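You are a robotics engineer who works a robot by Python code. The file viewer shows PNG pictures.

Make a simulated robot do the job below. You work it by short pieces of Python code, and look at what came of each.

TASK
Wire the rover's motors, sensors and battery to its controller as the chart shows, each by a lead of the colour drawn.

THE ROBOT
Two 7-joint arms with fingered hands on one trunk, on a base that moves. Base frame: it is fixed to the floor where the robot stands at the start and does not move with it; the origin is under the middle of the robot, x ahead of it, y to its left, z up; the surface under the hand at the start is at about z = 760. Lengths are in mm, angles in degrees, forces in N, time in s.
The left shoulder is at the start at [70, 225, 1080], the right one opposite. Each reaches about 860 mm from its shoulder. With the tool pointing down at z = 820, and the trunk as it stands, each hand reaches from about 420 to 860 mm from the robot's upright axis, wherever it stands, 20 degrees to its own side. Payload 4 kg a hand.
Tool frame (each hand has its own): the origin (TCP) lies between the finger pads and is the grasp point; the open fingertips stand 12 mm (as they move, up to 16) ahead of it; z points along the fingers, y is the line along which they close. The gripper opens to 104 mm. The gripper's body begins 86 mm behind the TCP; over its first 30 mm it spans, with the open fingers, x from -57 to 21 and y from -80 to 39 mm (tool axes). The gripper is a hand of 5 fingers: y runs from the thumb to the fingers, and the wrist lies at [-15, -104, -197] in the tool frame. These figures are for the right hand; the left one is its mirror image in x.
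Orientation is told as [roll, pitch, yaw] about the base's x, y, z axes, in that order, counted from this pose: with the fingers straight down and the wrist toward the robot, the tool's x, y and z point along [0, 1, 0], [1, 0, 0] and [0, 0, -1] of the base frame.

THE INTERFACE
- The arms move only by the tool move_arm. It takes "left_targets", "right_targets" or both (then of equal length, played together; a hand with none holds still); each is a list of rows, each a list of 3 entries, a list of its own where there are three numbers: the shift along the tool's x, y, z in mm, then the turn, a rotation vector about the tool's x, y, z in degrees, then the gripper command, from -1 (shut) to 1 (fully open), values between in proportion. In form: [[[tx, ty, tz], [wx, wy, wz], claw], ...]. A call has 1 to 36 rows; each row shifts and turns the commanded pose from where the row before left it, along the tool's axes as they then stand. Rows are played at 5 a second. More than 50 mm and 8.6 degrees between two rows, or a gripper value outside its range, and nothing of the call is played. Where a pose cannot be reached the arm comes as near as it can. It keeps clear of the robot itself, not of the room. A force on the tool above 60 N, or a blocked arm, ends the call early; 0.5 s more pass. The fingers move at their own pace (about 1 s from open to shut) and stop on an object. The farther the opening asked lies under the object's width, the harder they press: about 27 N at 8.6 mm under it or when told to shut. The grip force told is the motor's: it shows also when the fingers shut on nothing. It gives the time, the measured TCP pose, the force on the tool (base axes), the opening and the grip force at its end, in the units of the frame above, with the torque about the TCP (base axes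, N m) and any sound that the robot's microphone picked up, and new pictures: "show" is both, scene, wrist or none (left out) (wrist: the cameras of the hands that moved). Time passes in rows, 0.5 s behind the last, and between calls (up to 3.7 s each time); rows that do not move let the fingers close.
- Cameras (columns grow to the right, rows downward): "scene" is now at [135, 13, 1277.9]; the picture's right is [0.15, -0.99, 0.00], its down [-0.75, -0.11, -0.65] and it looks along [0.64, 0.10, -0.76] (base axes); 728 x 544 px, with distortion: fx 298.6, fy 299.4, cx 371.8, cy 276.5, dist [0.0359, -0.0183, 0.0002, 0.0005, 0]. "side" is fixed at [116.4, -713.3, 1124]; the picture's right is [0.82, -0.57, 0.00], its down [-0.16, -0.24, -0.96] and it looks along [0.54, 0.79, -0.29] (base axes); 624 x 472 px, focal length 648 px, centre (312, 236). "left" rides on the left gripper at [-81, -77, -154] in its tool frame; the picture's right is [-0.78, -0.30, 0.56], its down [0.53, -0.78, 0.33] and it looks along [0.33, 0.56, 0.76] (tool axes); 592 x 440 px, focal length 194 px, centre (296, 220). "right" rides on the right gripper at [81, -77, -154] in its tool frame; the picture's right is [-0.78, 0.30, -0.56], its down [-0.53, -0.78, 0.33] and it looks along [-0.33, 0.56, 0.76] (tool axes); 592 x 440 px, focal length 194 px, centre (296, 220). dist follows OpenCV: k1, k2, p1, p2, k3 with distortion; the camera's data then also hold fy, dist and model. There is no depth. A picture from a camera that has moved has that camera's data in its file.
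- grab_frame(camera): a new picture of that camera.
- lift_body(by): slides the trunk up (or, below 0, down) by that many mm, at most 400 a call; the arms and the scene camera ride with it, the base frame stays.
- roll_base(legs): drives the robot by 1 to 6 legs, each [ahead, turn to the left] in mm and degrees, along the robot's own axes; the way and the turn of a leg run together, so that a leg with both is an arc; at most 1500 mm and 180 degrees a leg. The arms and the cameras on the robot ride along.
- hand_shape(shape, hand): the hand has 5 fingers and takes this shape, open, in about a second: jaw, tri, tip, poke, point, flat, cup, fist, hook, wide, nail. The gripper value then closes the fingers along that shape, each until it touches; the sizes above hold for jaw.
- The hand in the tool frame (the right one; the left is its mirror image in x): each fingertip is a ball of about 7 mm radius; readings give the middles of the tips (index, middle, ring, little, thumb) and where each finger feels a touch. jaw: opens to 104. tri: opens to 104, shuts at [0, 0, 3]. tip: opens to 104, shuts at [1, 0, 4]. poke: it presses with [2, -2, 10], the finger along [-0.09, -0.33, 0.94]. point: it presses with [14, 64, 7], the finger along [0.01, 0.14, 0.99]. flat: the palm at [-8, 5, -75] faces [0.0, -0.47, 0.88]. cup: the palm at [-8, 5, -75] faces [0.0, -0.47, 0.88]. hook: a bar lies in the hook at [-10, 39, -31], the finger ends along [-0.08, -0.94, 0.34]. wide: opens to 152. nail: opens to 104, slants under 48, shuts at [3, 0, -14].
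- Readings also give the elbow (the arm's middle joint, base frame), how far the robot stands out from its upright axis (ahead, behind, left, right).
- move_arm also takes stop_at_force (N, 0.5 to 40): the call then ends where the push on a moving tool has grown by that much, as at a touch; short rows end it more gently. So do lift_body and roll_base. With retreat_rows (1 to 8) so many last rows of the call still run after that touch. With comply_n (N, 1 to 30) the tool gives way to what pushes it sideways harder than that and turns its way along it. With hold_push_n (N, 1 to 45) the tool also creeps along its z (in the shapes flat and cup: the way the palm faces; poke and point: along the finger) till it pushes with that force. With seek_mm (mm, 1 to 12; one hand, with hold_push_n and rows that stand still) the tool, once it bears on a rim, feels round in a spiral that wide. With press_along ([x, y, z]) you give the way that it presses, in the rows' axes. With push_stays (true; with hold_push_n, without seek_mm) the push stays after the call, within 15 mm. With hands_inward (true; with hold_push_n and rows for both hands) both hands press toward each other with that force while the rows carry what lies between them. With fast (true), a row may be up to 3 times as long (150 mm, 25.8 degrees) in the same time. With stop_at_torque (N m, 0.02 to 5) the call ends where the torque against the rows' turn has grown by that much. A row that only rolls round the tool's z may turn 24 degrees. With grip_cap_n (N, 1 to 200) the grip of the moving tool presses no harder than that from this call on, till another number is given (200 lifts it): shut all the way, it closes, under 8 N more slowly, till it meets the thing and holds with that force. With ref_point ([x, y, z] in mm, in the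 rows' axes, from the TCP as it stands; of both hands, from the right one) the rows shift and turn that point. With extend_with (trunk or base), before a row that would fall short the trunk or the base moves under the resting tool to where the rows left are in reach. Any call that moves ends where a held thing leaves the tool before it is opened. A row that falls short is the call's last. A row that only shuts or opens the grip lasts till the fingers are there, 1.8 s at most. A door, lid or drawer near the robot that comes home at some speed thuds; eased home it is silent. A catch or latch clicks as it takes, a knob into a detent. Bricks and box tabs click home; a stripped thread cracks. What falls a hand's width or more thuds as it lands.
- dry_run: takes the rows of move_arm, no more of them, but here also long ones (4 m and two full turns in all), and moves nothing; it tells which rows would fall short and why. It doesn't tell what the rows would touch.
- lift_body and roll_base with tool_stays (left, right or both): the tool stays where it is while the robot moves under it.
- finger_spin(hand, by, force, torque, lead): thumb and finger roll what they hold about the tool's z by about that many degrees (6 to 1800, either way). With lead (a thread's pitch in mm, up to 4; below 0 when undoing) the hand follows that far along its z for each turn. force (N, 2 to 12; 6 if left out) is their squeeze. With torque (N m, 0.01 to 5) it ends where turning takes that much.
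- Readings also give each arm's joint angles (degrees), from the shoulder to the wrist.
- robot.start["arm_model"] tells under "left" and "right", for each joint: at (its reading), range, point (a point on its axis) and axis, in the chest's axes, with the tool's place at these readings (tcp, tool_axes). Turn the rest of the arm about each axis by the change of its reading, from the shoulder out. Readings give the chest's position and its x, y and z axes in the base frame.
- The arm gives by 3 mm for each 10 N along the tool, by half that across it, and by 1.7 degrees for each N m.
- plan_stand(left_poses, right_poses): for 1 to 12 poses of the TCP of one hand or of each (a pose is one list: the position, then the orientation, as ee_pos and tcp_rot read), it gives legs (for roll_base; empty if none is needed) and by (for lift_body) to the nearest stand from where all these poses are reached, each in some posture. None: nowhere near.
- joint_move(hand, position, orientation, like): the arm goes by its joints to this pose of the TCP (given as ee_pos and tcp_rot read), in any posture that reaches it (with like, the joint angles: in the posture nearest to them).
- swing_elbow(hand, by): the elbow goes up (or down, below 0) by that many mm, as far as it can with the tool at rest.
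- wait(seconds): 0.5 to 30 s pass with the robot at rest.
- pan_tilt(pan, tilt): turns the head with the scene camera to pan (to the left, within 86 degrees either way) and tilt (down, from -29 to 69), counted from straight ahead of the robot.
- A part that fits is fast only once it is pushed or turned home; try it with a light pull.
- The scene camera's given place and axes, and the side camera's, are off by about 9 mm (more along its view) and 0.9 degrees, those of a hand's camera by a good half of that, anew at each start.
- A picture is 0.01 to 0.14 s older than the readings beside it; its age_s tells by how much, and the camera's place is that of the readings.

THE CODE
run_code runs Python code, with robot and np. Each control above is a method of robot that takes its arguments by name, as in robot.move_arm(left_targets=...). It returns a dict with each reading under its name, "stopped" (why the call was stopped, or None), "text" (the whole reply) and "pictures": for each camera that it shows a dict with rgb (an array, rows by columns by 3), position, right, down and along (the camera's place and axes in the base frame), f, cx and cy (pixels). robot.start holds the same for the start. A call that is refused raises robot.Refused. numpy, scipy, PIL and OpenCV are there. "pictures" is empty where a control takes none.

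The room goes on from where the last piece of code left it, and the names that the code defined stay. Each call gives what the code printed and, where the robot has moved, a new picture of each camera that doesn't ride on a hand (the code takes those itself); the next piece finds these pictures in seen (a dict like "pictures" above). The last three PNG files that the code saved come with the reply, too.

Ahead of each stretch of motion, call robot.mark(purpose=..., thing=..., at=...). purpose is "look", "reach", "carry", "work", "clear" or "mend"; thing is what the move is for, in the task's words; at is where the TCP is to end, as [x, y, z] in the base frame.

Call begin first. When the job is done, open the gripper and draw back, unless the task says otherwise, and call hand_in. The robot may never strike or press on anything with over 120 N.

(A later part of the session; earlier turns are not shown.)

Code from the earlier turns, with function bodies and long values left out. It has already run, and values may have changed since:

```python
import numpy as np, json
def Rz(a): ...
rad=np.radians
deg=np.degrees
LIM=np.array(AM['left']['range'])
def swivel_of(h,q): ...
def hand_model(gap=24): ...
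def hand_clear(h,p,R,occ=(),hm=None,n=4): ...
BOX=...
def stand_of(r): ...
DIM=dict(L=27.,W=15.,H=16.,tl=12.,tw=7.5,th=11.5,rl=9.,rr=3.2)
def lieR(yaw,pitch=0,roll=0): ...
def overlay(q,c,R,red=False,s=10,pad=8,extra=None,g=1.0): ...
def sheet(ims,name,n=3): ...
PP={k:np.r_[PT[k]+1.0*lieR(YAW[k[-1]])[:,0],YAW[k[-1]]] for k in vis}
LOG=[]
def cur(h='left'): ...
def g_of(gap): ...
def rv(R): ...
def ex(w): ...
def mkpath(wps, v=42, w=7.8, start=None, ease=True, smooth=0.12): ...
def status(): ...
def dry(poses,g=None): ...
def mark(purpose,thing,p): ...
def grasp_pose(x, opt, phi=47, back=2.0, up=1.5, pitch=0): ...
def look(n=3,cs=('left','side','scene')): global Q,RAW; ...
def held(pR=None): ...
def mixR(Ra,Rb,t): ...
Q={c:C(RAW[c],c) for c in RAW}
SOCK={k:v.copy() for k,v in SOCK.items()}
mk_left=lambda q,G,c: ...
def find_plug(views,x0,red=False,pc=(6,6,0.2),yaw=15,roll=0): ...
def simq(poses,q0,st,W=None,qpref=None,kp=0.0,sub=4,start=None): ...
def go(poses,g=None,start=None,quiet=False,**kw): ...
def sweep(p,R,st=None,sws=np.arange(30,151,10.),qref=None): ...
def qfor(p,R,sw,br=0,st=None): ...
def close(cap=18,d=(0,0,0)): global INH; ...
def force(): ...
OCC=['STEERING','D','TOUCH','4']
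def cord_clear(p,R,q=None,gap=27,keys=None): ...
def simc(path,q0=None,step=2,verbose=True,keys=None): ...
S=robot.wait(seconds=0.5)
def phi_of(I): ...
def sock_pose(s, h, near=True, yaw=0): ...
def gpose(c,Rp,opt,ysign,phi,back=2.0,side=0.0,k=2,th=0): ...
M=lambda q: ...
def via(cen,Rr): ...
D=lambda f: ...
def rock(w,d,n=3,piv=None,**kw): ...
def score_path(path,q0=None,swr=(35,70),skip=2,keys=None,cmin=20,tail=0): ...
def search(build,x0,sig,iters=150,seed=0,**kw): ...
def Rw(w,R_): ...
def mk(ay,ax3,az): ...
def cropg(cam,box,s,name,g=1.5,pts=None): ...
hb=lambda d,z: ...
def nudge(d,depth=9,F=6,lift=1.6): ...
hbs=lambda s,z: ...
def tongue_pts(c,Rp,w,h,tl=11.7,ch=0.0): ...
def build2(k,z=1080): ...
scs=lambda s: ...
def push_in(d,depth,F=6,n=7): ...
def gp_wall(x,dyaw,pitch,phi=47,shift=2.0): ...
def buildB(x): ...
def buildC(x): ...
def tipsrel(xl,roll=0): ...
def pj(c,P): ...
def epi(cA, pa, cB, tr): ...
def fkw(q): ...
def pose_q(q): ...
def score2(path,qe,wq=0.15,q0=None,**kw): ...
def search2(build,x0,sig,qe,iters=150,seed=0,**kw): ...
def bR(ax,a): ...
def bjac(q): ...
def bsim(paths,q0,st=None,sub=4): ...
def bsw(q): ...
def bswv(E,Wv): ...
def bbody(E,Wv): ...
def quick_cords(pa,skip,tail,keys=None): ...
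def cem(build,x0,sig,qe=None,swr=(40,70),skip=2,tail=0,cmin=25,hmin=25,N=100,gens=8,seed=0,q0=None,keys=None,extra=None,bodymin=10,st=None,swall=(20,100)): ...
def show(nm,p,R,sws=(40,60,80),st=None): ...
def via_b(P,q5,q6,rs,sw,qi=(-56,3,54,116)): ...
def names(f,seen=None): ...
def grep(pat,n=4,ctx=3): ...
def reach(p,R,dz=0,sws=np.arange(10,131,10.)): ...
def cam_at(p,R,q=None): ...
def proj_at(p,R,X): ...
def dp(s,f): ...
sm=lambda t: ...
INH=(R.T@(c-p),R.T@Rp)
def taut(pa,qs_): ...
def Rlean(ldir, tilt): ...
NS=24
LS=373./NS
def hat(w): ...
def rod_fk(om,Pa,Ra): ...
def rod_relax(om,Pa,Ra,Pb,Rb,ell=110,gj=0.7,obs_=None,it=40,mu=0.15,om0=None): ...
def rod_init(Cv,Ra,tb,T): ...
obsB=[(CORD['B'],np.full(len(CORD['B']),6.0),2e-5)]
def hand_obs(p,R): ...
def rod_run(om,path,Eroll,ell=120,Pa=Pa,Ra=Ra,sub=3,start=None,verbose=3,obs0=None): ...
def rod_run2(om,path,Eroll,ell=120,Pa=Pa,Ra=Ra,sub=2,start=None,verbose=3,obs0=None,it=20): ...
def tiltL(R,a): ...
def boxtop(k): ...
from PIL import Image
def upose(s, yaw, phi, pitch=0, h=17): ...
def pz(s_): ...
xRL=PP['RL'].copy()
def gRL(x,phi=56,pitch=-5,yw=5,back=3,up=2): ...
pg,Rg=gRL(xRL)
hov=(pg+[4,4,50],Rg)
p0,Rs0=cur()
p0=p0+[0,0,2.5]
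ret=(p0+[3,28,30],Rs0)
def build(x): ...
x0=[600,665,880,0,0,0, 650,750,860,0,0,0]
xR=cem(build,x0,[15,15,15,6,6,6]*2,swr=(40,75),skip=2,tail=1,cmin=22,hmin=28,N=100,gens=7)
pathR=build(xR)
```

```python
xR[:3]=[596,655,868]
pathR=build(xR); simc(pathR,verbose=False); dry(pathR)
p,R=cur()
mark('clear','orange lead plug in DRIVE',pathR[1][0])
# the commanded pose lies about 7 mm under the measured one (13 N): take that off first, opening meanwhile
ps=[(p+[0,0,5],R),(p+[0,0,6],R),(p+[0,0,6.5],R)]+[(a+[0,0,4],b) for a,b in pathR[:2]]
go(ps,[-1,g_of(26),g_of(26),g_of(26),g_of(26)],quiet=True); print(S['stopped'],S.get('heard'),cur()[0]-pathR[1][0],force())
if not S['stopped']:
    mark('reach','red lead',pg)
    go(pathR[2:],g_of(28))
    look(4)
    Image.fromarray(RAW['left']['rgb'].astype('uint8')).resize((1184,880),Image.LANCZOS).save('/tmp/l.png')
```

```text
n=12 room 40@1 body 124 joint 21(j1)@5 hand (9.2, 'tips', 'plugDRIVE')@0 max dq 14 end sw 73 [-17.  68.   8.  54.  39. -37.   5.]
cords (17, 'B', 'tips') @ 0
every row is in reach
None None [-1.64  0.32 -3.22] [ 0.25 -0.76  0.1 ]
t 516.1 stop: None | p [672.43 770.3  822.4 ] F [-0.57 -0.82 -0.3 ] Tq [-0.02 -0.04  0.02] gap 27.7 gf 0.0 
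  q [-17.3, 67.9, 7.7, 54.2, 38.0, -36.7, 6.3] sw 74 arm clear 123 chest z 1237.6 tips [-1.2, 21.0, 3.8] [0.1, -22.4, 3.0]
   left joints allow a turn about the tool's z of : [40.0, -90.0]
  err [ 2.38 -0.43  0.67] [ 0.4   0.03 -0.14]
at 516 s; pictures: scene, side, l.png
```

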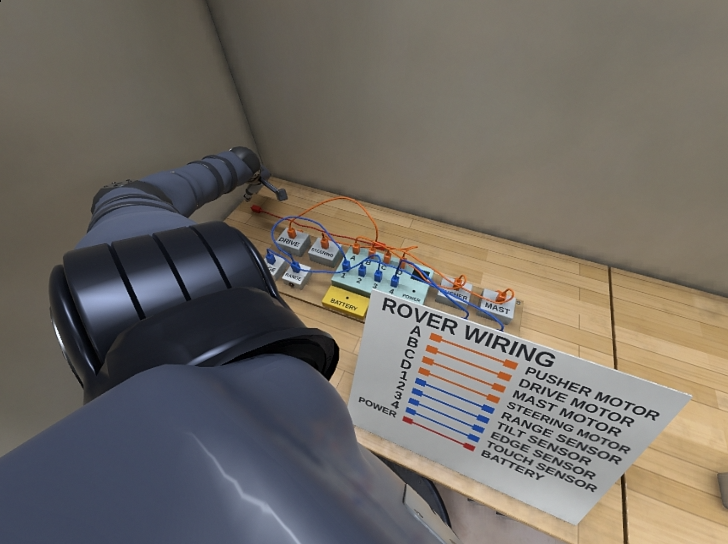

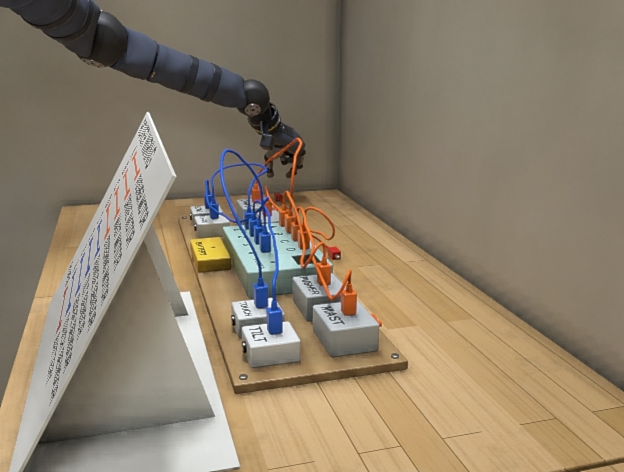

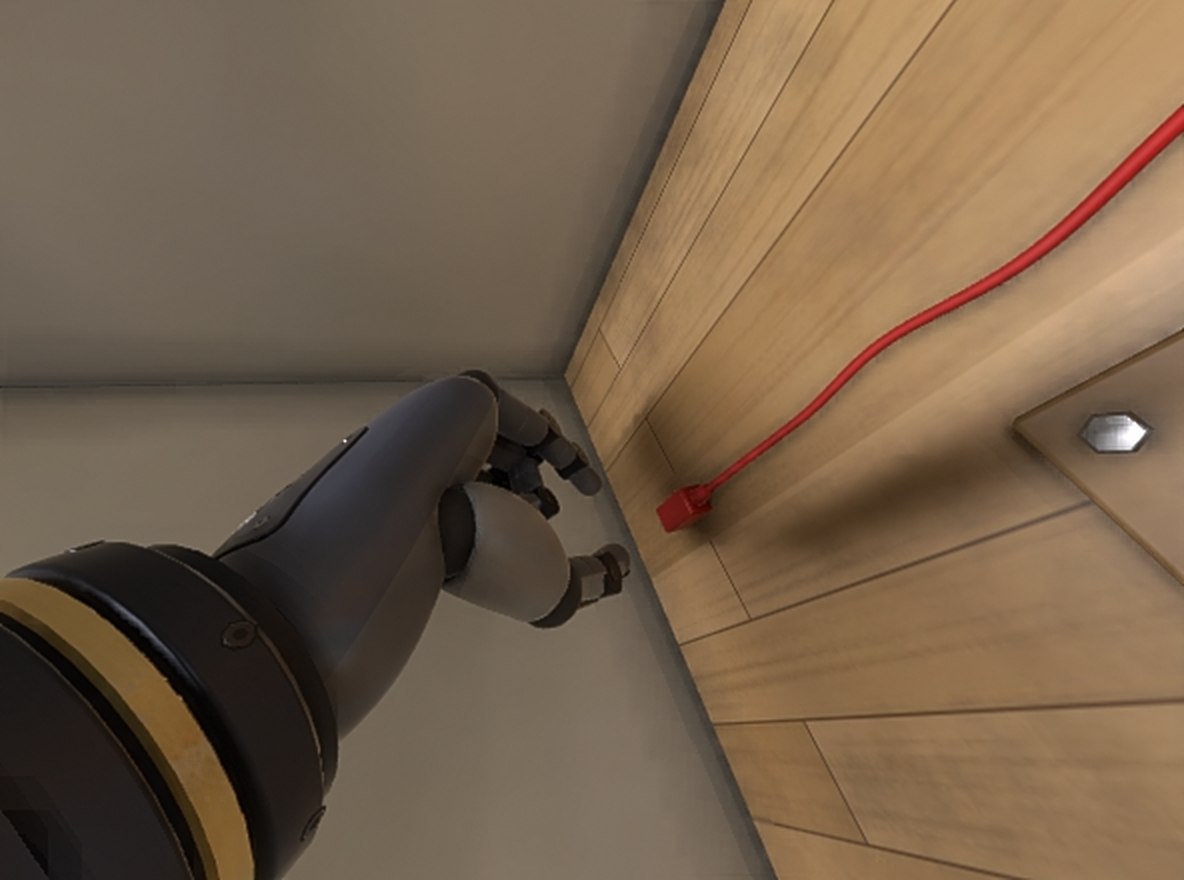

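```python
x=find_plug([(Q['left'],mk_left)],xRL,red=True); print(x, xRL)
sheet([overlay(Q['left'],x[:3],lieR(x[3]),True,pad=14,g=1.8)],'a.png')
cropg('left',(320,230,370,275),20,'/tmp/b.png',2.0)
```

```text
[666.25 773.52 767.05  88.51] [665.74 771.55 767.    88.99]
at 516 s; pictures: a.png, b.png
```

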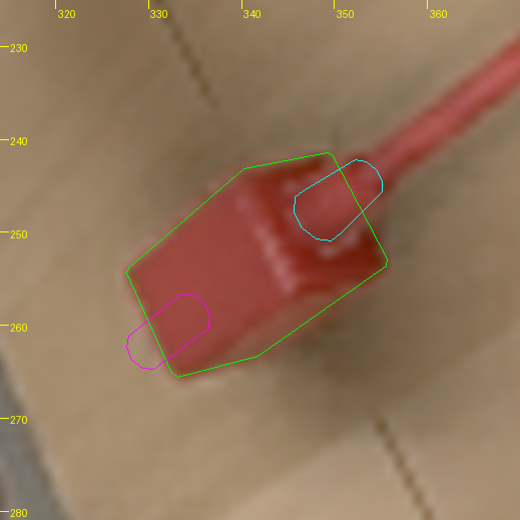

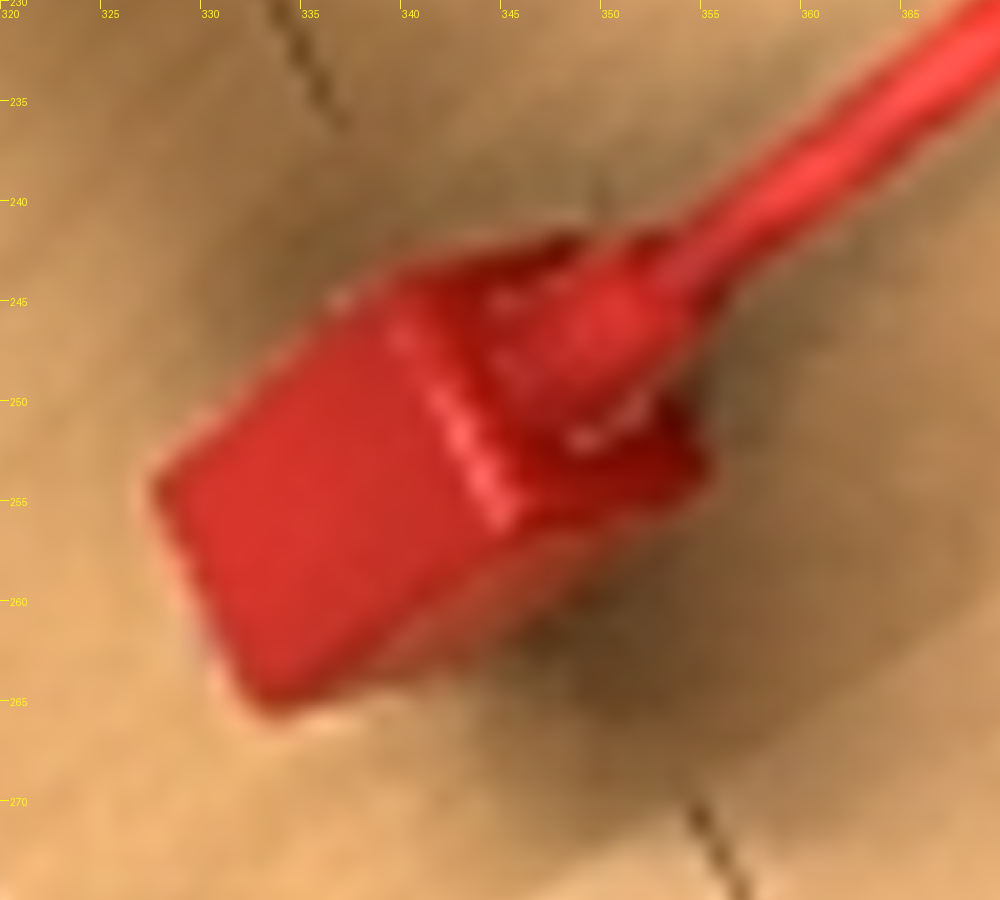

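```python
xRL=x.copy(); pg,Rg=gRL(xRL); print(hand_clear('left',pg,Rg,OCC,hand_model(28),3))
go(mkpath([(pg+[0,0,12],Rg)],v=20),g_of(28),stop_at_force=4)
look(3); x=find_plug([(Q['left'],mk_left)],xRL,red=True); print(x); print(tipsrel(x))
cropg('scene',(225,150,345,260),8,'/tmp/b.png',1.3)
cropg('left',(250,200,400,320),6,'/tmp/a.png',1.8)
```

```text
[(9.1, 'fingers', 'table'), (14.1, 'cam', 'plugDRIVE'), (32.3, 'curled', 'table')]
t 518.2 stop: None | p [666.11 768.71 783.9 ] F [-0.63 -0.    0.  ] Tq [ 0.01 -0.04  0.02] gap 27.7 gf 0.1 
  q [-10.8, 63.6, 3.2, 48.5, 35.7, -32.9, 3.9] sw 70 arm clear 123 chest z 1237.6 tips [-1.2, 21.0, 3.8] [0.1, -22.4, 3.0]
   left joints allow a turn about the tool's z of : [10.0, -80.0]
  err [-0.42  0.01  0.13] [-0.02  0.3  -0.12]
[667.88 771.32 767.07  89.14]
[array([  0. , -18.7,  11.1]), array([-2.5, 24.3, 16.5])]
at 518 s; pictures: scene, side, b.png, a.png
```

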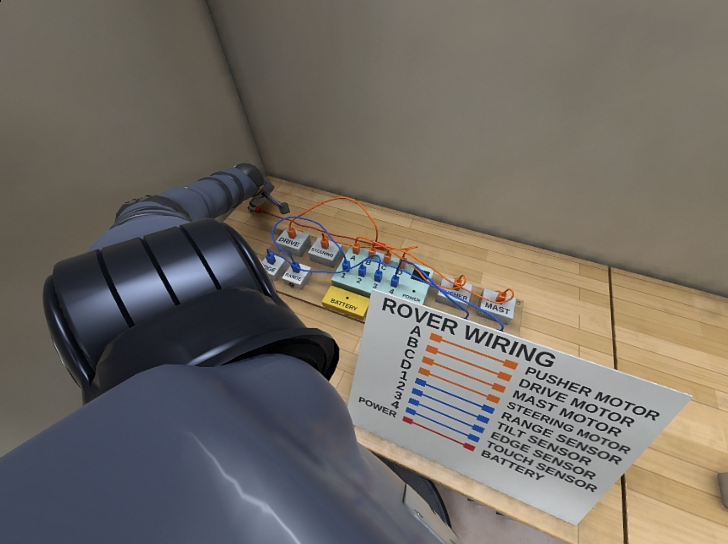

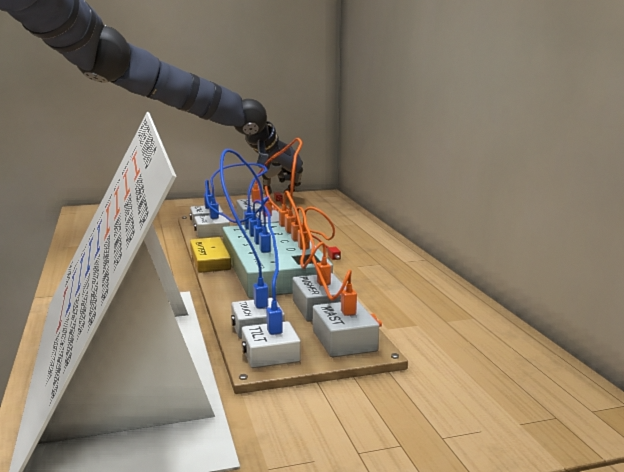

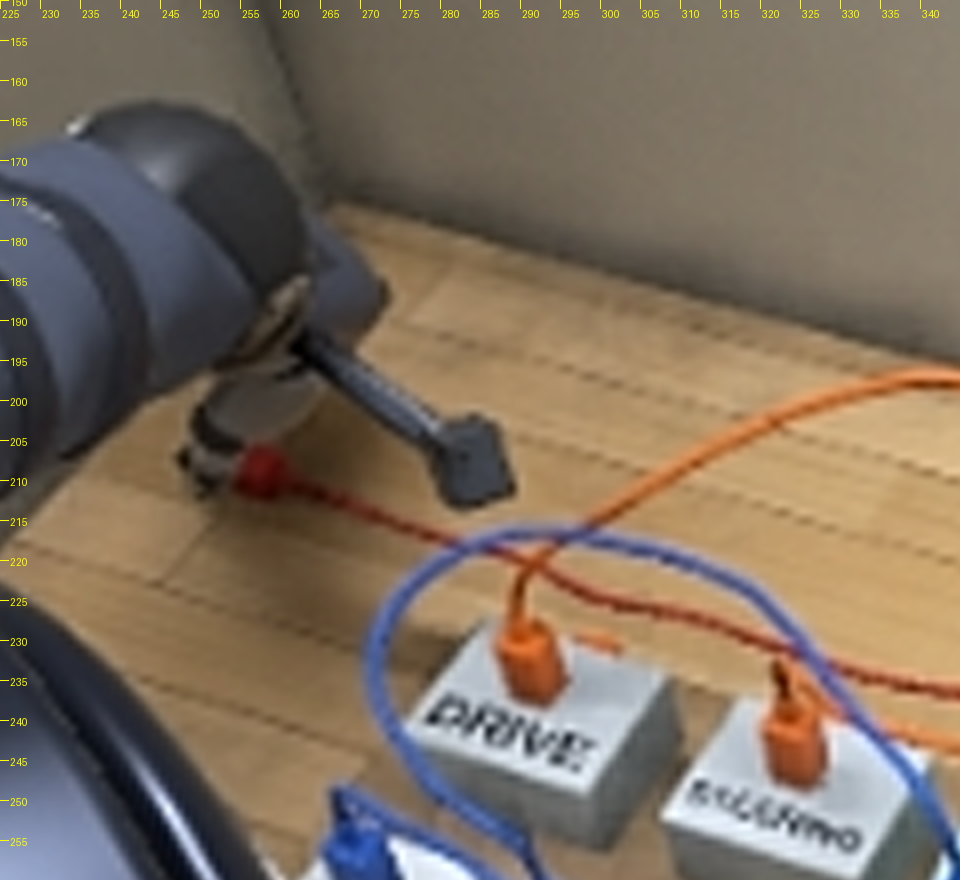

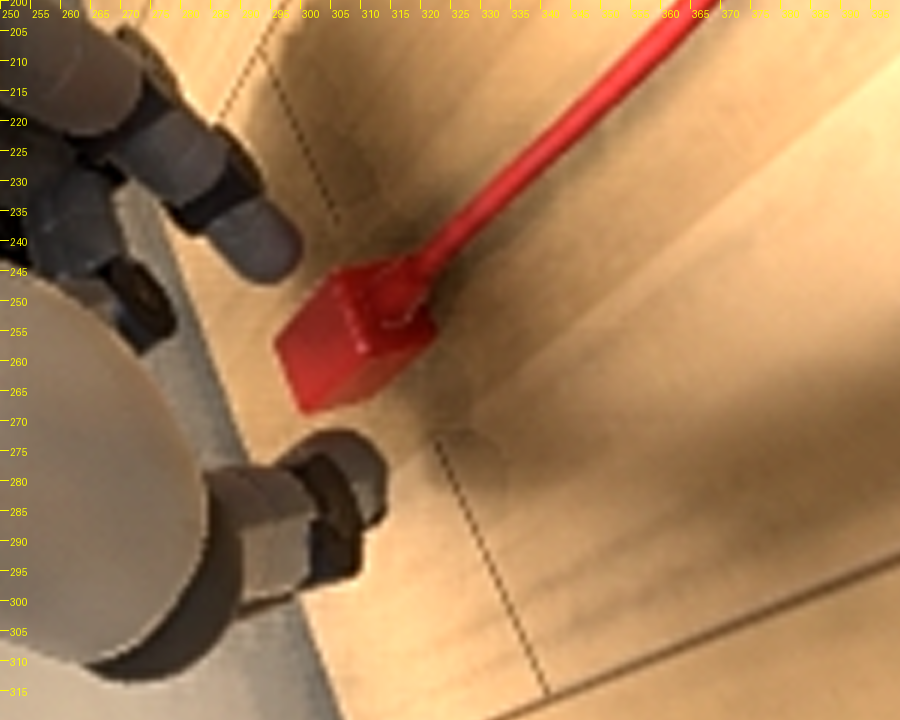

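```python
push_in((2.2,-1.0),12.5,F=2.5,n=5)
look(3,('left',)); x=find_plug([(Q['left'],mk_left)],x,red=True); print(x); print(tipsrel(x))
cropg('left',(265,215,345,300),10,'/tmp/a.png',1.8)
```

```text
t 519.9 stop: stopped in row 5 (left hand): the force on the tool changed by as much as was asked; the commanded pose now lies on the row's line, as far along as the tool got | p [667.09 768.3  773.1 ] F [0.03 0.22 0.  ] Tq [0.   0.   0.02] gap 27.6 gf 0.1 
  q [-7.4, 62.3, 1.5, 45.6, 35.0, -31.7, 2.4] sw 68 arm clear 123 chest z 1237.6 tips [0.0, 20.9, 3.6] [0.1, -22.4, 3.0]
   left joints allow a turn about the tool's z of : [10.0, -70.0]
   stopped in row 5 (left hand) : the force on the tool changed by as much as was asked; the commanded pose now lies on the row's line, as far along as the tool got
  err [-1.22  0.59  1.7 ] [0. 0. 0.]
[665.99 770.77 767.05  89.39]
[array([  1. , -21.5,   1.1]), array([-2.3, 21.5,  5.7])]
at 520 s; pictures: scene, side, a.png
```

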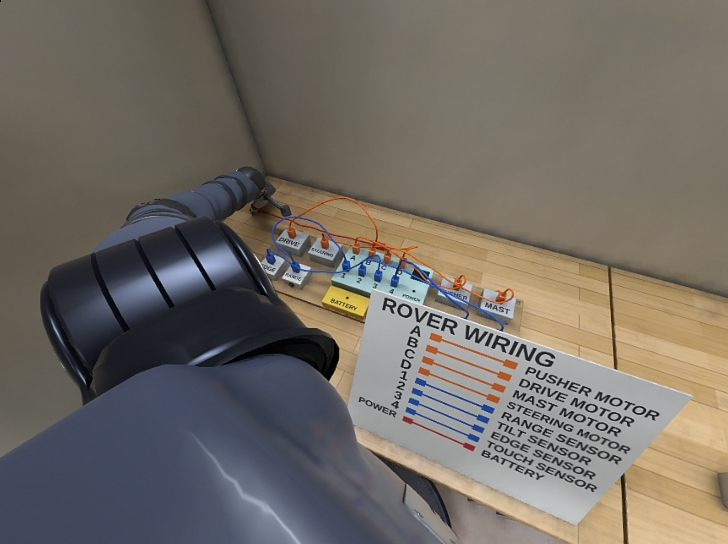

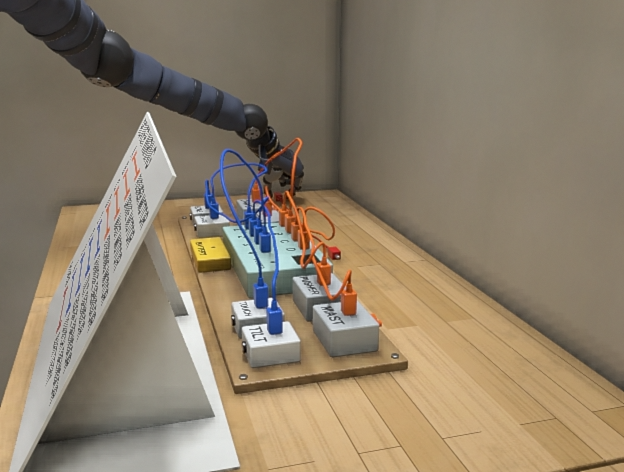

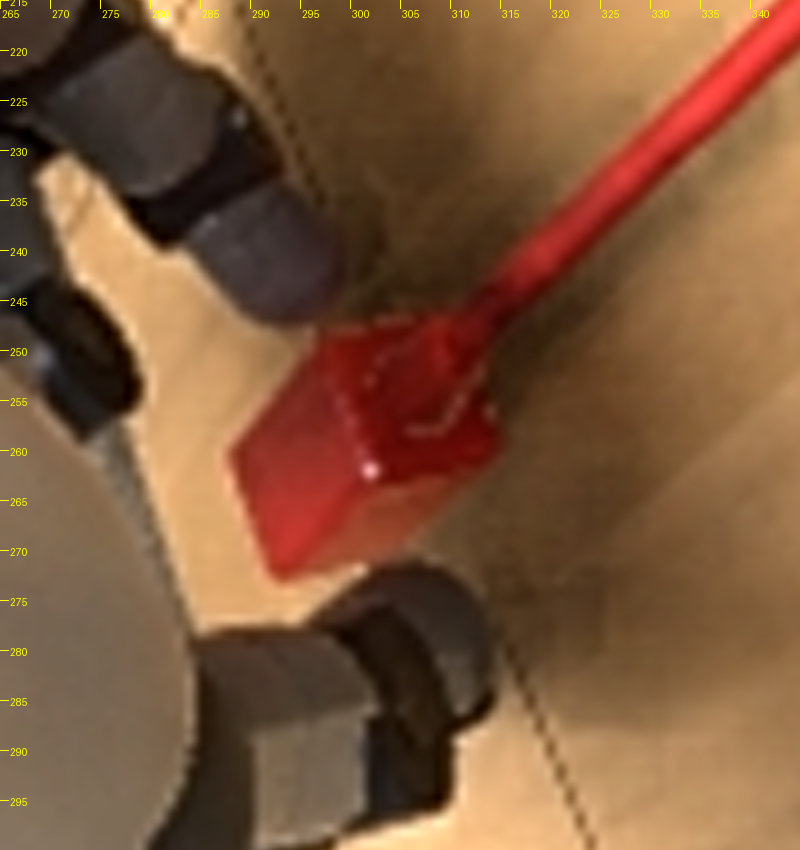

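```python
PICK=(x.copy(),1,*cur())
close(18,(0.8,-1.2,-0.7))
print(tipsrel(x), phi_of(INH))
look(3,('left',))
cropg('left',(265,215,345,300),10,'/tmp/a.png',1.8)
```

```text
t 521.0 stop: None | p [668.14 766.44 773.5 ] F [-0.28  0.22  0.5 ] Tq [-0.01 -0.03  0.02] gap 12.6 gf 8.1 
  q [-7.1, 62.2, 1.4, 45.6, 34.8, -31.9, 2.5] sw 68 arm clear 124 chest z 1237.6 tips [-1.1, 10.0, 4.9] [0.2, -14.0, 3.5]
   left_mean force : [0.55, 0.02, 1.09]
   left_touch : [[-1.2, 6.1, 4.0], None, None, None, [0.5, -10.6, 1.8]]
   right_mean force : [0.0, -0.03, 0.02]
   left joints allow a turn about the tool's z of : [10.0, -70.0]
  err [ 0.25 -0.66  1.1 ] [0. 0. 0.]
in hand [ 0.56 -1.3   7.13]
[array([ -1.8, -11.6,   0.9]), array([-3.2, 12.1,  5. ])] 56.36962135553887
(obs, c0, Rp0, s=None, lsh=0.25, pc=2.5, pr=8, upd=True, red=False, cs=('left', 'side', 'scene'))
at 521 s; pictures: scene, side, a.png
```

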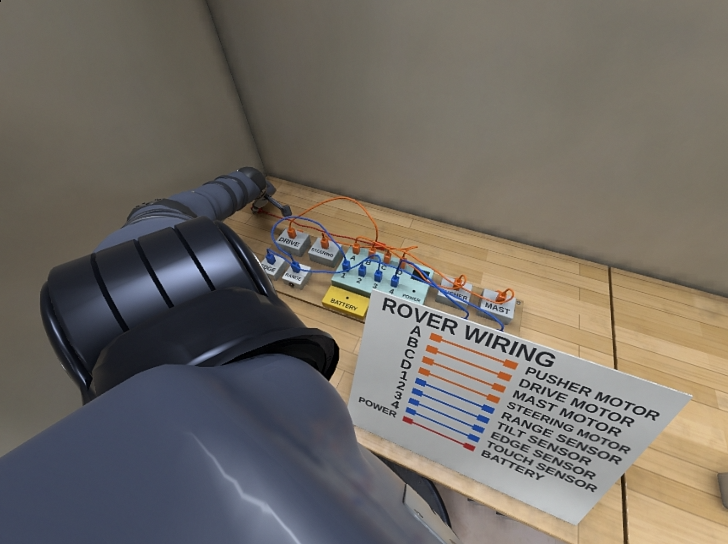

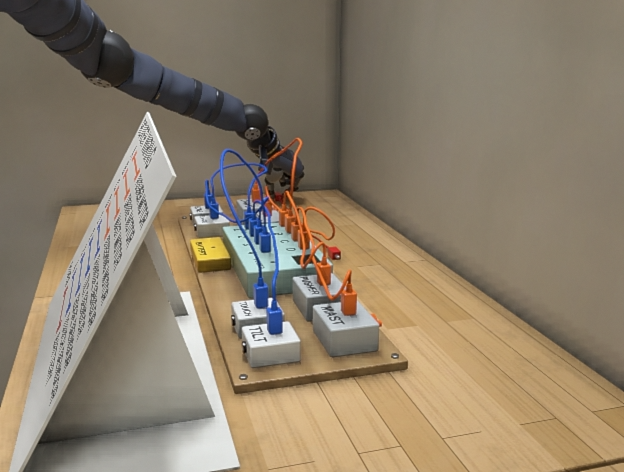

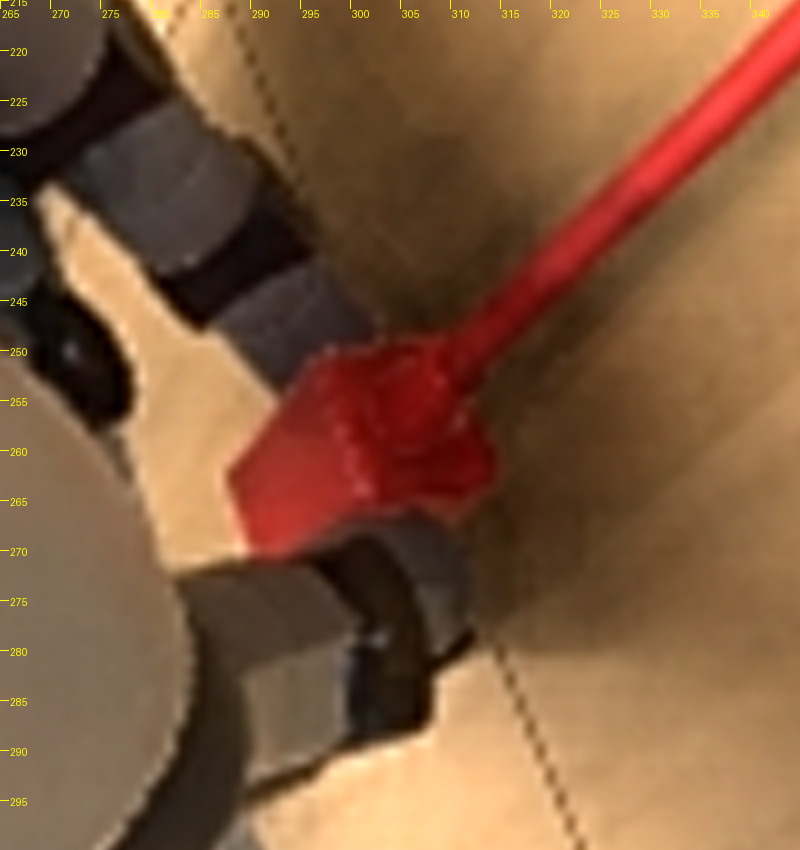

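```python
DIM['tl']=9.0
def upright(s,L,h,tilt=0):
    # tool pose that stands the held plug upright (housing's lower face h above the socket) with the hand leaning toward L
    R=sock_pose(s,0,True,0)[1]; l0=deg(np.arctan2(-R[1,2],-R[0,2])); R=Rz(np.array(rad(L-l0)))@R
    if tilt:
        d=np.array([np.cos(rad(L)),np.sin(rad(L)),0]); R=ex(np.cross([0,0,1.],-d)*rad(tilt))@R
    a=R@INH[1][:,0]; tip=SOCK[s]+[0,0,h-DIM['tl']]; c=tip-a*(DIM['L']/2+DIM['tl'])
    return c-R@INH[0],R
for L in (100,105,110,115):
    for h in (0,):
        p_,R_=upright('BATTERY',L,h); print(L,p_.round(),reach(p_,R_),reach(p_,R_,200),hand_clear('left',p_,R_,OCC,hand_model(12),4),cord_clear(p_,R_,None,12)[:1])
p0,Rs0=cur()
hovB=upright('BATTERY',108,35)
def Rmid(pitch,yaw): return Rz(np.array(rad(yaw)))@ex(np.array([-rad(pitch),0,0]))@Rs0
print(deg(rv(Rmid(90,14)@hovB[1].T)))
wps=[(p0+[0,0,60],Rs0),(np.array([668,766,1000.]),Rs0),(np.array([655,765,1165.]),Rmid(0,-5)),(np.array([480,755,1175.]),Rmid(5,-20)),(np.array([370,680,1130.]),Rmid(25,-35)),(np.array([365,570,1020.]),Rmid(55,-25)),(np.array([425,440,915.]),Rmid(80,0)),hovB]
path=mkpath(wps); qs=simc(path,step=2)
```

```text
100 [462. 369. 812.] 20-70 [101, -32, -5] 10-130 [-151, -36, -96] [(1.0, 'curled', 'ctl'), (4.6, 'tips', 'ctl'), (5.0, 'fingers', 'ctl'), (8.7, 'curled', 'bat')] [(-3, '3', 'palm')]
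105 [462. 369. 812.] 20-70 [97, -26, 0] 10-130 [-155, -32, -96] [(4.1, 'curled', 'ctl'), (5.3, 'tips', 'ctl'), (6.3, 'fingers', 'ctl'), (7.7, 'curled', 'bat')] [(6, '3', 'curled')]
110 [461. 369. 812.] 30-70 [91, -21, 7] 10-130 [-142, -31, -106] [(6.0, 'tips', 'ctl'), (6.3, 'curled', 'ctl'), (6.5, 'curled', 'bat'), (7.7, 'fingers', 'ctl')] [(10, '3', 'curled')]
115 [461. 369. 812.] 30-60 [80, -15, 20] 10-130 [-128, -31, -116] [(5.2, 'curled', 'bat'), (6.8, 'tips', 'ctl'), (9.2, 'tips', 'bat'), (9.3, 'fingers', 'ctl')] [(13, '3', 'curled')]
[  0.21  -0.57 -11.95]
n=33 room 72@16 body -84 joint -16(j6)@20 hand (26.2, 'tips', 'ctl')@32 max dq 13 end sw -26 [ -1. -19.  83. 118.  60. -90.  -7.]
cords (19, '1', 'cam') @ 0
  0 [668. 766. 794.] sw 71 [-13.  65.   4.  51.  36. -34.   5.] (29.0, 'cam', 'plugDRIVE') (19, '1', 'cam')
  2 [668. 766. 871.] sw 78 [-35.  72.  23.  63.  43. -41.   7.] (52.1, 'curled', 'lwall') (62, '1', 'cam')
  4 [668. 766. 947.] sw 68 [-45.  71.  45.  71.  44. -53.  -1.] (52.3, 'curled', 'lwall') (128, 'B', 'cam')
  6 [ 668.  766. 1025.] sw 57 [-46.  71.  60.  74.  45. -64.  -9.] (52.9, 'curled', 'lwall') (194, 'B', 'cam')
  8 [ 663.  766. 1120.] sw 44 [-45.  74.  74.  75.  46. -76. -20.] (54.3, 'curled', 'lwall') (280, 'B', 'cam')
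  10 [ 653.  765. 1166.] sw 36 [-43.  76.  81.  75.  46. -82. -27.] (56.1, 'curled', 'lwall') (326, 'B', 'cam')
  12 [ 586.  762. 1172.] sw 24 [-41.  67.  91.  86.  49. -92. -37.] (59.5, 'curled', 'lwall') (324, '1', 'forearm')
  14 [ 493.  756. 1175.] sw 12 [ -40.   57.  104.   97.   55. -104.  -47.] (64.1, 'curled', 'lwall') (323, '1', 'tips')
  16 [ 418.  731. 1163.] sw 4 [ -40.   52.  113.  100.   66. -119.  -52.] (69.9, 'wrist', 'lwall') (312, '1', 'tips')
  18 [ 370.  681. 1131.] sw 2 [ -36.   47.  114.  104.   78. -129.  -49.] (72.6, 'wrist', 'lwall') (281, '1', 'tips')
  20 [ 367.  634. 1087.] sw 4 [ -31.   41.  106.  107.   82. -131.  -36.] (82.7, 'wrist', 'lwall') (233, '1', 'tips')
  22 [ 365.  583. 1033.] sw 5 [ -26.   33.   97.  110.   84. -130.  -26.] (96.5, 'wrist', 'lwall') (181, '1', 'tips')
  24 [374. 531. 987.] sw 3 [ -20.   23.   91.  113.   82. -126.  -17.] (122.3, 'wrist', 'lwall') (141, '1', 'tips')
  26 [404. 476. 945.] sw -1 [ -14.   13.   85.  115.   77. -118.  -10.] (117.0, 'curled', 'plugRANGE') (87, '1', 'curled')
  28 [430. 430. 906.] sw -8 [  -9.    3.   82.  116.   70. -110.   -6.] (67.5, 'curled', 'plugRANGE') (55, '1', 'palm')
  30 [449. 392. 871.] sw -17 [ -5. -10.  82. 118.  63. -99.  -6.] (45.2, 'palm', 'plugRANGE') (35, '3', 'palm')
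  32 [461. 369. 847.] sw -26 [ -1. -19.  83. 118.  60. -90.  -7.] (26.2, 'tips', 'ctl') (21, '3', 'curled')
  32 [461. 369. 847.] sw -26 [ -1. -19.  83. 118.  60. -90.  -7.] (26.2, 'tips', 'ctl') (21, '3', 'curled')
at 521 s; pictures: none, as the robot has not moved
```

```python
def stz(dz): 
    s_=list(stand_of(S)); s_[3]=1237+dz; return tuple(s_)
print(LIM.T, stand_of(S))
for dz in (0,80,120,160):
    print('dz',dz)
    p_,R_=upright('BATTERY',108,0); sweep(p_,R_,st=stz(dz),sws=np.array([20,35,50,65.]))
    for L in (-20,-5):
        p_,R_=upose('POWER',L-90,38,0,16); print('  POWER',L,reach(p_,R_,dz))
    p_,R_=upose('B',270,35,0,16); print('  B',reach(p_,R_,dz))
    p_,R_=grasp_pose(np.array([306,640,767,120.]),1,40); print('  pick',reach(p_,R_,dz))
```

```text
[[ -66.  -23. -147.    2. -164. -115. -172.]
 [ 170.  147.  147.  144.  164.  115.  172.]] (np.float64(11.812210823233162), np.float64(150.72528545492125), np.float64(-28.21738074374617), np.float64(1237.6))
dz 0
  sw 20 room 106 body 3 [-36.  -3.  47. 112.  80. -48.   2.] [-100.   48. -178.]
  sw 35 room 106 body 32 [-45.   6.  38. 112.  86. -36.   4.] [ -94.   36. -176.]
  sw 50 room 106 body 56 [-52.  16.  31. 112.  94. -23.   4.] [ -86.   23. -176.]
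  sw 65 room 106 body 80 [-58.  27.  24. 112. 111. -10.  -6.] [-69.  10. 174.]
  POWER -20 50-120 [128, -88, -70]
  POWER -5 30-110 [115, -86, -55]
  B 40-110 [124, -93, -76]
  pick 30-130 [-27, -82, 52]
dz 80
  sw 20 room 106 body 16 [-34.   0.  42.  96.  91. -42. -15.] [-89.  42. 165.]
  sw 35 room 106 body 37 [-40.   9.  32.  96. 102. -31. -17.] [-78.  31. 163.]
  sw 50 room 106 body 59 [-45.  18.  23.  96. 121. -20. -27.] [-59.  20. 153.]
  sw 65 room 106 body 82 [-49.  29.  14.  96. 162. -12. -59.] [-18.  12. 121.]
  POWER -20 30-120 [116, -91, -79]
  POWER -5 10-110 [103, -89, -66]
  B out
  pick 20-130 [-20, -84, 76]
dz 120
  sw 20 room 106 body 21 [-31.   2.  39.  86.  98. -40. -25.] [-82.  40. 155.]
  sw 35 room 106 body 40 [-37.  10.  29.  86. 113. -30. -30.] [-67.  30. 150.]
  sw 50 room 106 body 61 [-41.  19.  18.  86. 136. -21. -44.] [-44.  21. 136.]
  sw 65 room 106 body 82 [-44.  29.   8.  86. 175. -17. -74.] [ -5.  17. 106.]
  POWER -20 -
  POWER -5 10-110 [103, -88, -75]
  B out
  pick 20-130 [-21, -81, 80]
dz 160
  sw 20 room 106 body 26 [-28.   4.  37.  76. 107. -39. -36.] [-73.  39. 144.]
  sw 35 room 106 body 44 [-33.  12.  25.  76. 124. -31. -44.] [-56.  31. 136.]
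  sw 50 room 106 body 63 [-36.  20.  14.  76. 149. -24. -59.] [-31.  24. 121.]
  sw 65 room 106 body 82 [ -37.   29.    3.   76. -177.  -22.  -82.] [ 3. 22. 98.]
  POWER -20 out
  POWER -5 out
  B out
  pick 20-130 [-21, -77, 84]
at 521 s; pictures: none, as the robot has not moved
```

```python
DZ=90; st1=stz(DZ); q00=np.array(S['left_joint angles'],float); p1=p0+[0,0,DZ]
def Rp3(pitch,yaw,roll): return Rz(np.array(rad(yaw)))@ex(np.array([-rad(pitch),0,0]))@ex(np.array([0,-rad(roll),0]))@Rs0
def dangle(p,R,l=50):
    c,Rp=held((p,R)); e=-Rp[:,0]; top=c+e*23; turn=np.pi/2+np.arcsin(e[2]); eh=np.r_[e[:2],0]/np.linalg.norm(e[:2])
    return top+eh*2*l*np.sin(turn/2)-[0,0,374+46-2*l*(1-np.cos(turn/2))]
def build(x):
    W=[(np.array([668,766,1000.]),Rp3(x[0],x[1],x[2])),
       (np.array([650,x[3],x[4]]),Rp3(*x[5:8])),
       (np.array([500,x[8],x[9]]),Rp3(*x[10:13])),
       (np.array(x[13:16]),Rp3(*x[16:19])),
       (np.array(x[19:22]),Rp3(*x[22:25])),
       (np.array(x[25:28]),Rp3(*x[28:31])),hovB]
    return mkpath(W,start=(p1,Rs0))
def extra(pa,qs):
    D_=np.array([dangle(*a) for a in pa]); P_=np.array([a[0] for a in pa]); c=0
    k=np.argmax(D_[:,2]); 
    if D_[k,2]<765: return 60+(765-D_[k,2])
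    up=np.where(D_[:k+1,2]>=760)[0][0]; c+=np.maximum(0,650-D_[:up+1,0]).max()*0.5
    dn=k+np.where(D_[k:,2]<760)[0][0]; f=(D_[dn-1,2]-760)/(D_[dn-1,2]-D_[dn,2]); td=D_[dn-1]+(D_[dn]-D_[dn-1])*f
    ov=(D_[up:dn,0]>400)&(D_[up:dn,0]<650); c+=np.maximum(0,675-D_[up:dn,1][ov]).max()*0.5 if ov.any() else 0
    c+=max(0,td[0]-320)*0.3+max(0,270-td[0])*0.3+max(0,630-td[1])*0.2
    # afterwards the hand stays behind the line from the laid end to BATTERY
    d=SOCK['BATTERY'][:2]-td[:2]; d/=np.linalg.norm(d); lat=(P_[dn:-4,:2]-td[:2])@np.array([-d[1],d[0]]); c+=np.maximum(0,15-lat).max()*0.2
    extra.td=td
    return c
x0=[0,0,15, 768,1165, 0,-5,30, 765,1170, 0,-15,25, 370,740,1155, 5,-35,10, 395,600,1040, 50,-20,0, 440,450,920, 80,8,0]
sg=[5,4,10, 5,8, 6,6,12, 6,8, 8,8,12, 20,20,10, 10,10,12, 20,25,25, 12,12,10, 15,20,15, 8,10,6]
xC=cem(build,x0,sg,qe=[0,0,0,0,115],swr=(35,55),skip=1,tail=3,cmin=25,hmin=28,N=140,gens=12,q0=q00,extra=extra,st=st1,swall=(15,100))
```

```text
code400:4: RuntimeWarning: invalid value encountered in arcsin
  c,Rp=held((p,R)); e=-Rp[:,0]; top=c+e*23; turn=np.pi/2+np.arcsin(e[2]); eh=np.r_[e[:2],0]/np.linalg.norm(e[:2])
Traceback (most recent call last):
  File "code400", line 28, in <module>
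    xC=cem(build,x0,sg,qe=[0,0,0,0,115],swr=(35,55),skip=1,tail=3,cmin=25,hmin=28,N=140,gens=12,q0=q00,extra=extra,st=st1,swall=(15,100))
  File "code295", line 26, in cem
    c_=cost[i]+max(0,35-room)*0.5+max(0,cmin-cc)*0.5+max(0,hmin-hc)*0.5+(extra(pa,qs[i]) if extra else 0)
                                                                         ~~~~~^^^^^^^^^^
  File "code400", line 19, in extra
    dn=k+np.where(D_[k:,2]<760)[0][0]; f=(D_[dn-1,2]-760)/(D_[dn-1,2]-D_[dn,2]); td=D_[dn-1]+(D_[dn]-D_[dn-1])*f
         ~~~~~~~~~~~~~~~~~~~~~~~~~^^^
IndexError: index 0 is out of bounds for axis 0 with size 0
at 521 s; pictures: none, as the robot has not moved
```

```python
def dangle(p,R,l=50):
    c,Rp=held((p,R)); e=-Rp[:,0]; top=c+e*23; turn=np.pi/2+np.arcsin(np.clip(e[2],-1,1)); eh=np.r_[e[:2],0]/max(np.linalg.norm(e[:2]),1e-6)
    return top+eh*2*l*np.sin(turn/2)-[0,0,374+46-2*l*(1-np.cos(turn/2))]
xC=cem(build,x0,sg,qe=[0,0,0,0,115],swr=(35,55),skip=1,tail=3,cmin=25,hmin=28,N=140,gens=12,q0=q00,extra=extra,st=st1,swall=(15,100))
pathC=build(xC); qs=simq(pathC,q00,st1); print(extra(pathC,qs),extra.td)
for i in range(0,len(pathC),2): print(i,pathC[i][0].round(),'sw',round(deg(swivel_of('left',qs[i]))),qs[i].round(),'end',dangle(*pathC[i]).round(),hand_clear('left',*pathC[i],OCC,None,1)[0])
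```

```text
34.2 {'n': 32, 'jm': 5, 'sw': 34, 'swr': (34, 75), 'room': 40, 'body': 36, 'cord': 33, 'hand': 35, 'dq': 16, 'q': [-41.0, 7.0, 35.0, 101.0, 95.0, -33.0, -10.0]} [  -3.   -0.   13.  777. 1165.   -4.    5.   19.  773. 1187.    5.  -20.   27.  354.  713. 1145.    7.  -39.   31.  471.  565. 1024.   58.  -20.   15.  478.
  436.  931.   63.   14.    5.]
0.0 [300.63 645.18 760.  ]
0 [668. 766. 885.] sw 72 [-16.  64.   7.  53.  33. -33.   9.] end [665. 677. 488.] (52.7, 'curled', 'lwall')
2 [668. 766. 963.] sw 72 [-39.  65.  31.  70.  27. -37.  18.] end [666. 678. 565.] (54.8, 'curled', 'lwall')
4 [ 667.  768. 1047.] sw 64 [-49.  62.  51.  81.  27. -44.  14.] end [667. 681. 648.] (54.1, 'curled', 'lwall')
6 [ 658.  775. 1137.] sw 55 [-53.  61.  67.  87.  31. -54.   7.] end [662. 688. 737.] (47.5, 'curled', 'lwall')
8 [ 634.  777. 1173.] sw 49 [-55.  56.  77.  92.  38. -54.  -2.] end [633. 689. 774.] (44.0, 'curled', 'lwall')
10 [ 547.  775. 1185.] sw 43 [-60.  41.  90.  99.  67. -50. -30.] end [526. 686. 791.] (41.1, 'curled', 'lwall')
12 [ 461.  767. 1184.] sw 38 [-59.  29.  99. 100.  93. -58. -56.] end [423. 683. 792.] (37.9, 'wrist', 'lwall')
14 [ 376.  735. 1162.] sw 36 [-56.  17. 103. 102. 107. -70. -72.] end [324. 658. 771.] (36.4, 'wrist', 'lwall')
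16 [ 357.  700. 1136.] sw 37 [-56.  13. 101. 103. 111. -75. -72.] end [297. 624. 751.] (45.2, 'wrist', 'lwall')
18 [ 389.  665. 1107.] sw 42 [-58.  17.  93. 106. 106. -72. -56.] end [329. 580. 737.] (62.4, 'wrist', 'lwall')
20 [ 434.  625. 1073.] sw 47 [-59.  25.  83. 105. 102. -69. -39.] end [378. 532. 718.] (79.8, 'wrist', 'lwall')
22 [ 467.  580. 1036.] sw 50 [-57.  32.  73. 103. 100. -67. -25.] end [421. 479. 697.] (99.9, 'wrist', 'lwall')
24 [475. 522. 995.] sw 52 [-56.  29.  62. 110.  90. -58.  -7.] end [454. 413. 662.] (149.4, 'tips', 'plugRANGE')
26 [478. 454. 947.] sw 48 [-51.  22.  49. 120.  65. -49.  19.] end [490. 344. 617.] (109.2, 'tips', 'plug1')
28 [476. 408. 901.] sw 40 [-45.  14.  41. 116.  64. -41.  20.] end [502. 301. 583.] (53.6, 'tips', 'plug1')
30 [465. 375. 857.] sw 35 [-42.   8.  36. 105.  88. -33.  -3.] end [493. 272. 553.] (33.1, 'tips', 'plug1')
at 521 s; pictures: none, as the robot has not moved
```

```python
mark('carry','red lead to BATTERY',hovB[0])
S=robot.lift_body(by=DZ); LOG.append(S); status()
look(3)
cropg('left',(265,215,345,300),10,'/tmp/a.png',1.6)
```

```text
t 522.7 stop: None | p [669.31 766.4  862.4 ] F [ 0.57 -0.13  0.1 ] Tq [-0.    0.01  0.02] gap 12.0 gf 7.6 
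  q [-7.2, 62.1, 1.8, 45.9, 34.5, -32.1, 2.6] sw 68 arm clear 125 chest z 1327.5 tips [-1.1, 10.0, 4.9] [0.5, -16.1, 2.6]
   left_touch : [[-0.5, 6.0, 3.3], None, None, None, [-1.6, -10.4, 2.0]]
at 523 s; pictures: scene, side, a.png
```

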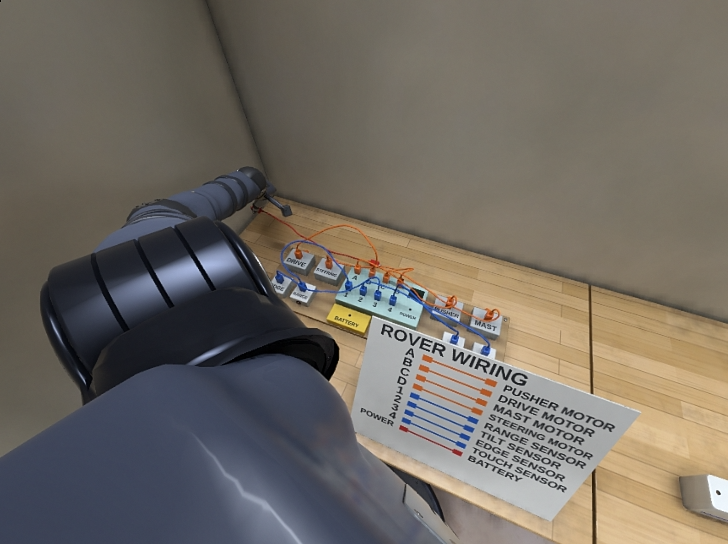

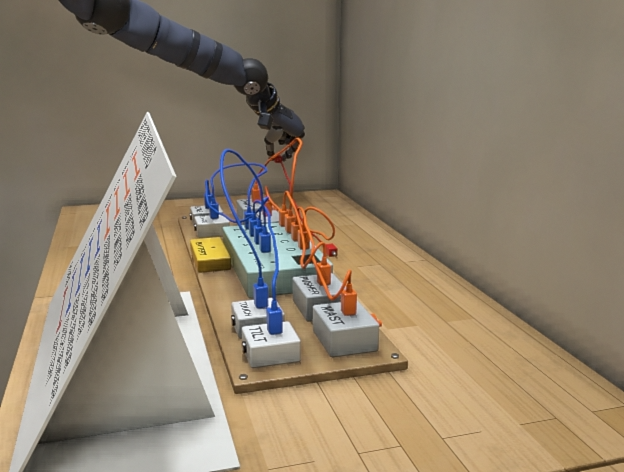

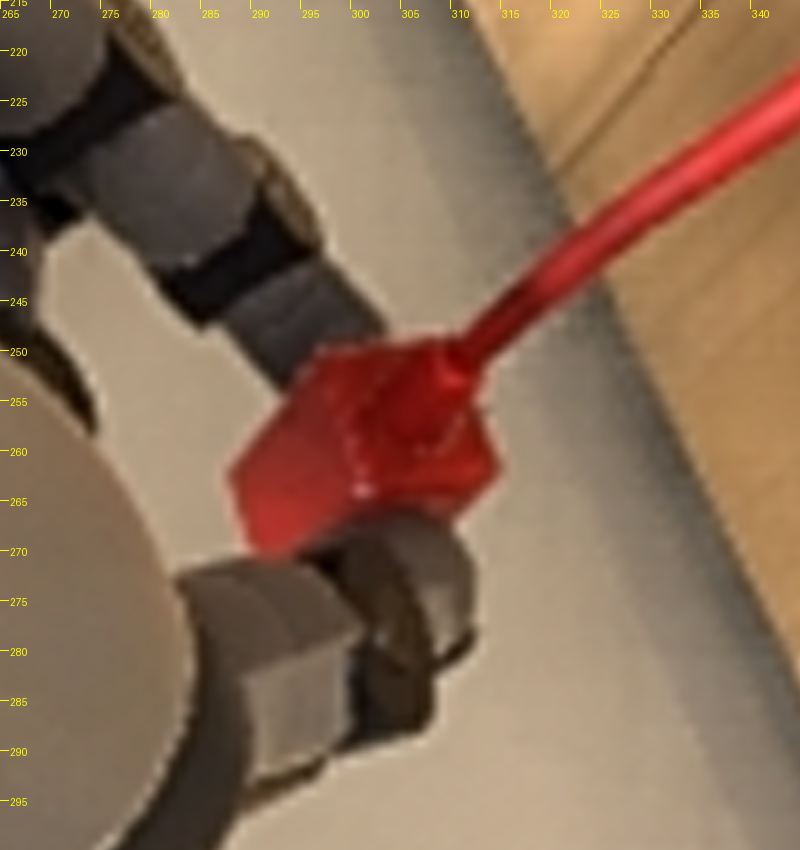

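```python
p1,Rs1=cur()
pathC=build(xC); dry(pathC)
part=mkpath([pathC[3],pathC[6],(np.array([655,777,1170.]),pathC[8][1])],v=40)
go(part)
look(3)
Image.fromarray(RAW['left']['rgb'].astype('uint8')).resize((1184,880),Image.LANCZOS).save('/tmp/l.png')
print(dangle(*cur()))
```

```text
every row is in reach
t 525.6 stop: None | p [ 653.67  776.57 1170.3 ] F [-1.14 -0.38  0.  ] Tq [ 0.   -0.01  0.02] gap 11.9 gf 8.0 
  q [-45.7, 58.1, 71.7, 88.5, 35.3, -55.0, -4.9] sw 44 arm clear 120 chest z 1327.6 tips [-0.7, 11.4, 3.6] [-1.3, -14.8, 3.3]
   left_touch : [[-1.1, 6.1, 4.3], None, None, None, [-1.3, -9.2, 2.5]]
   left joints allow a turn about the tool's z of : [110.0, -180.0]
  err [-1.33 -0.43  0.3 ] [-0.3  -0.18  0.23]
[652.82 688.56 771.97]
at 527 s; pictures: scene, side, l.png
```

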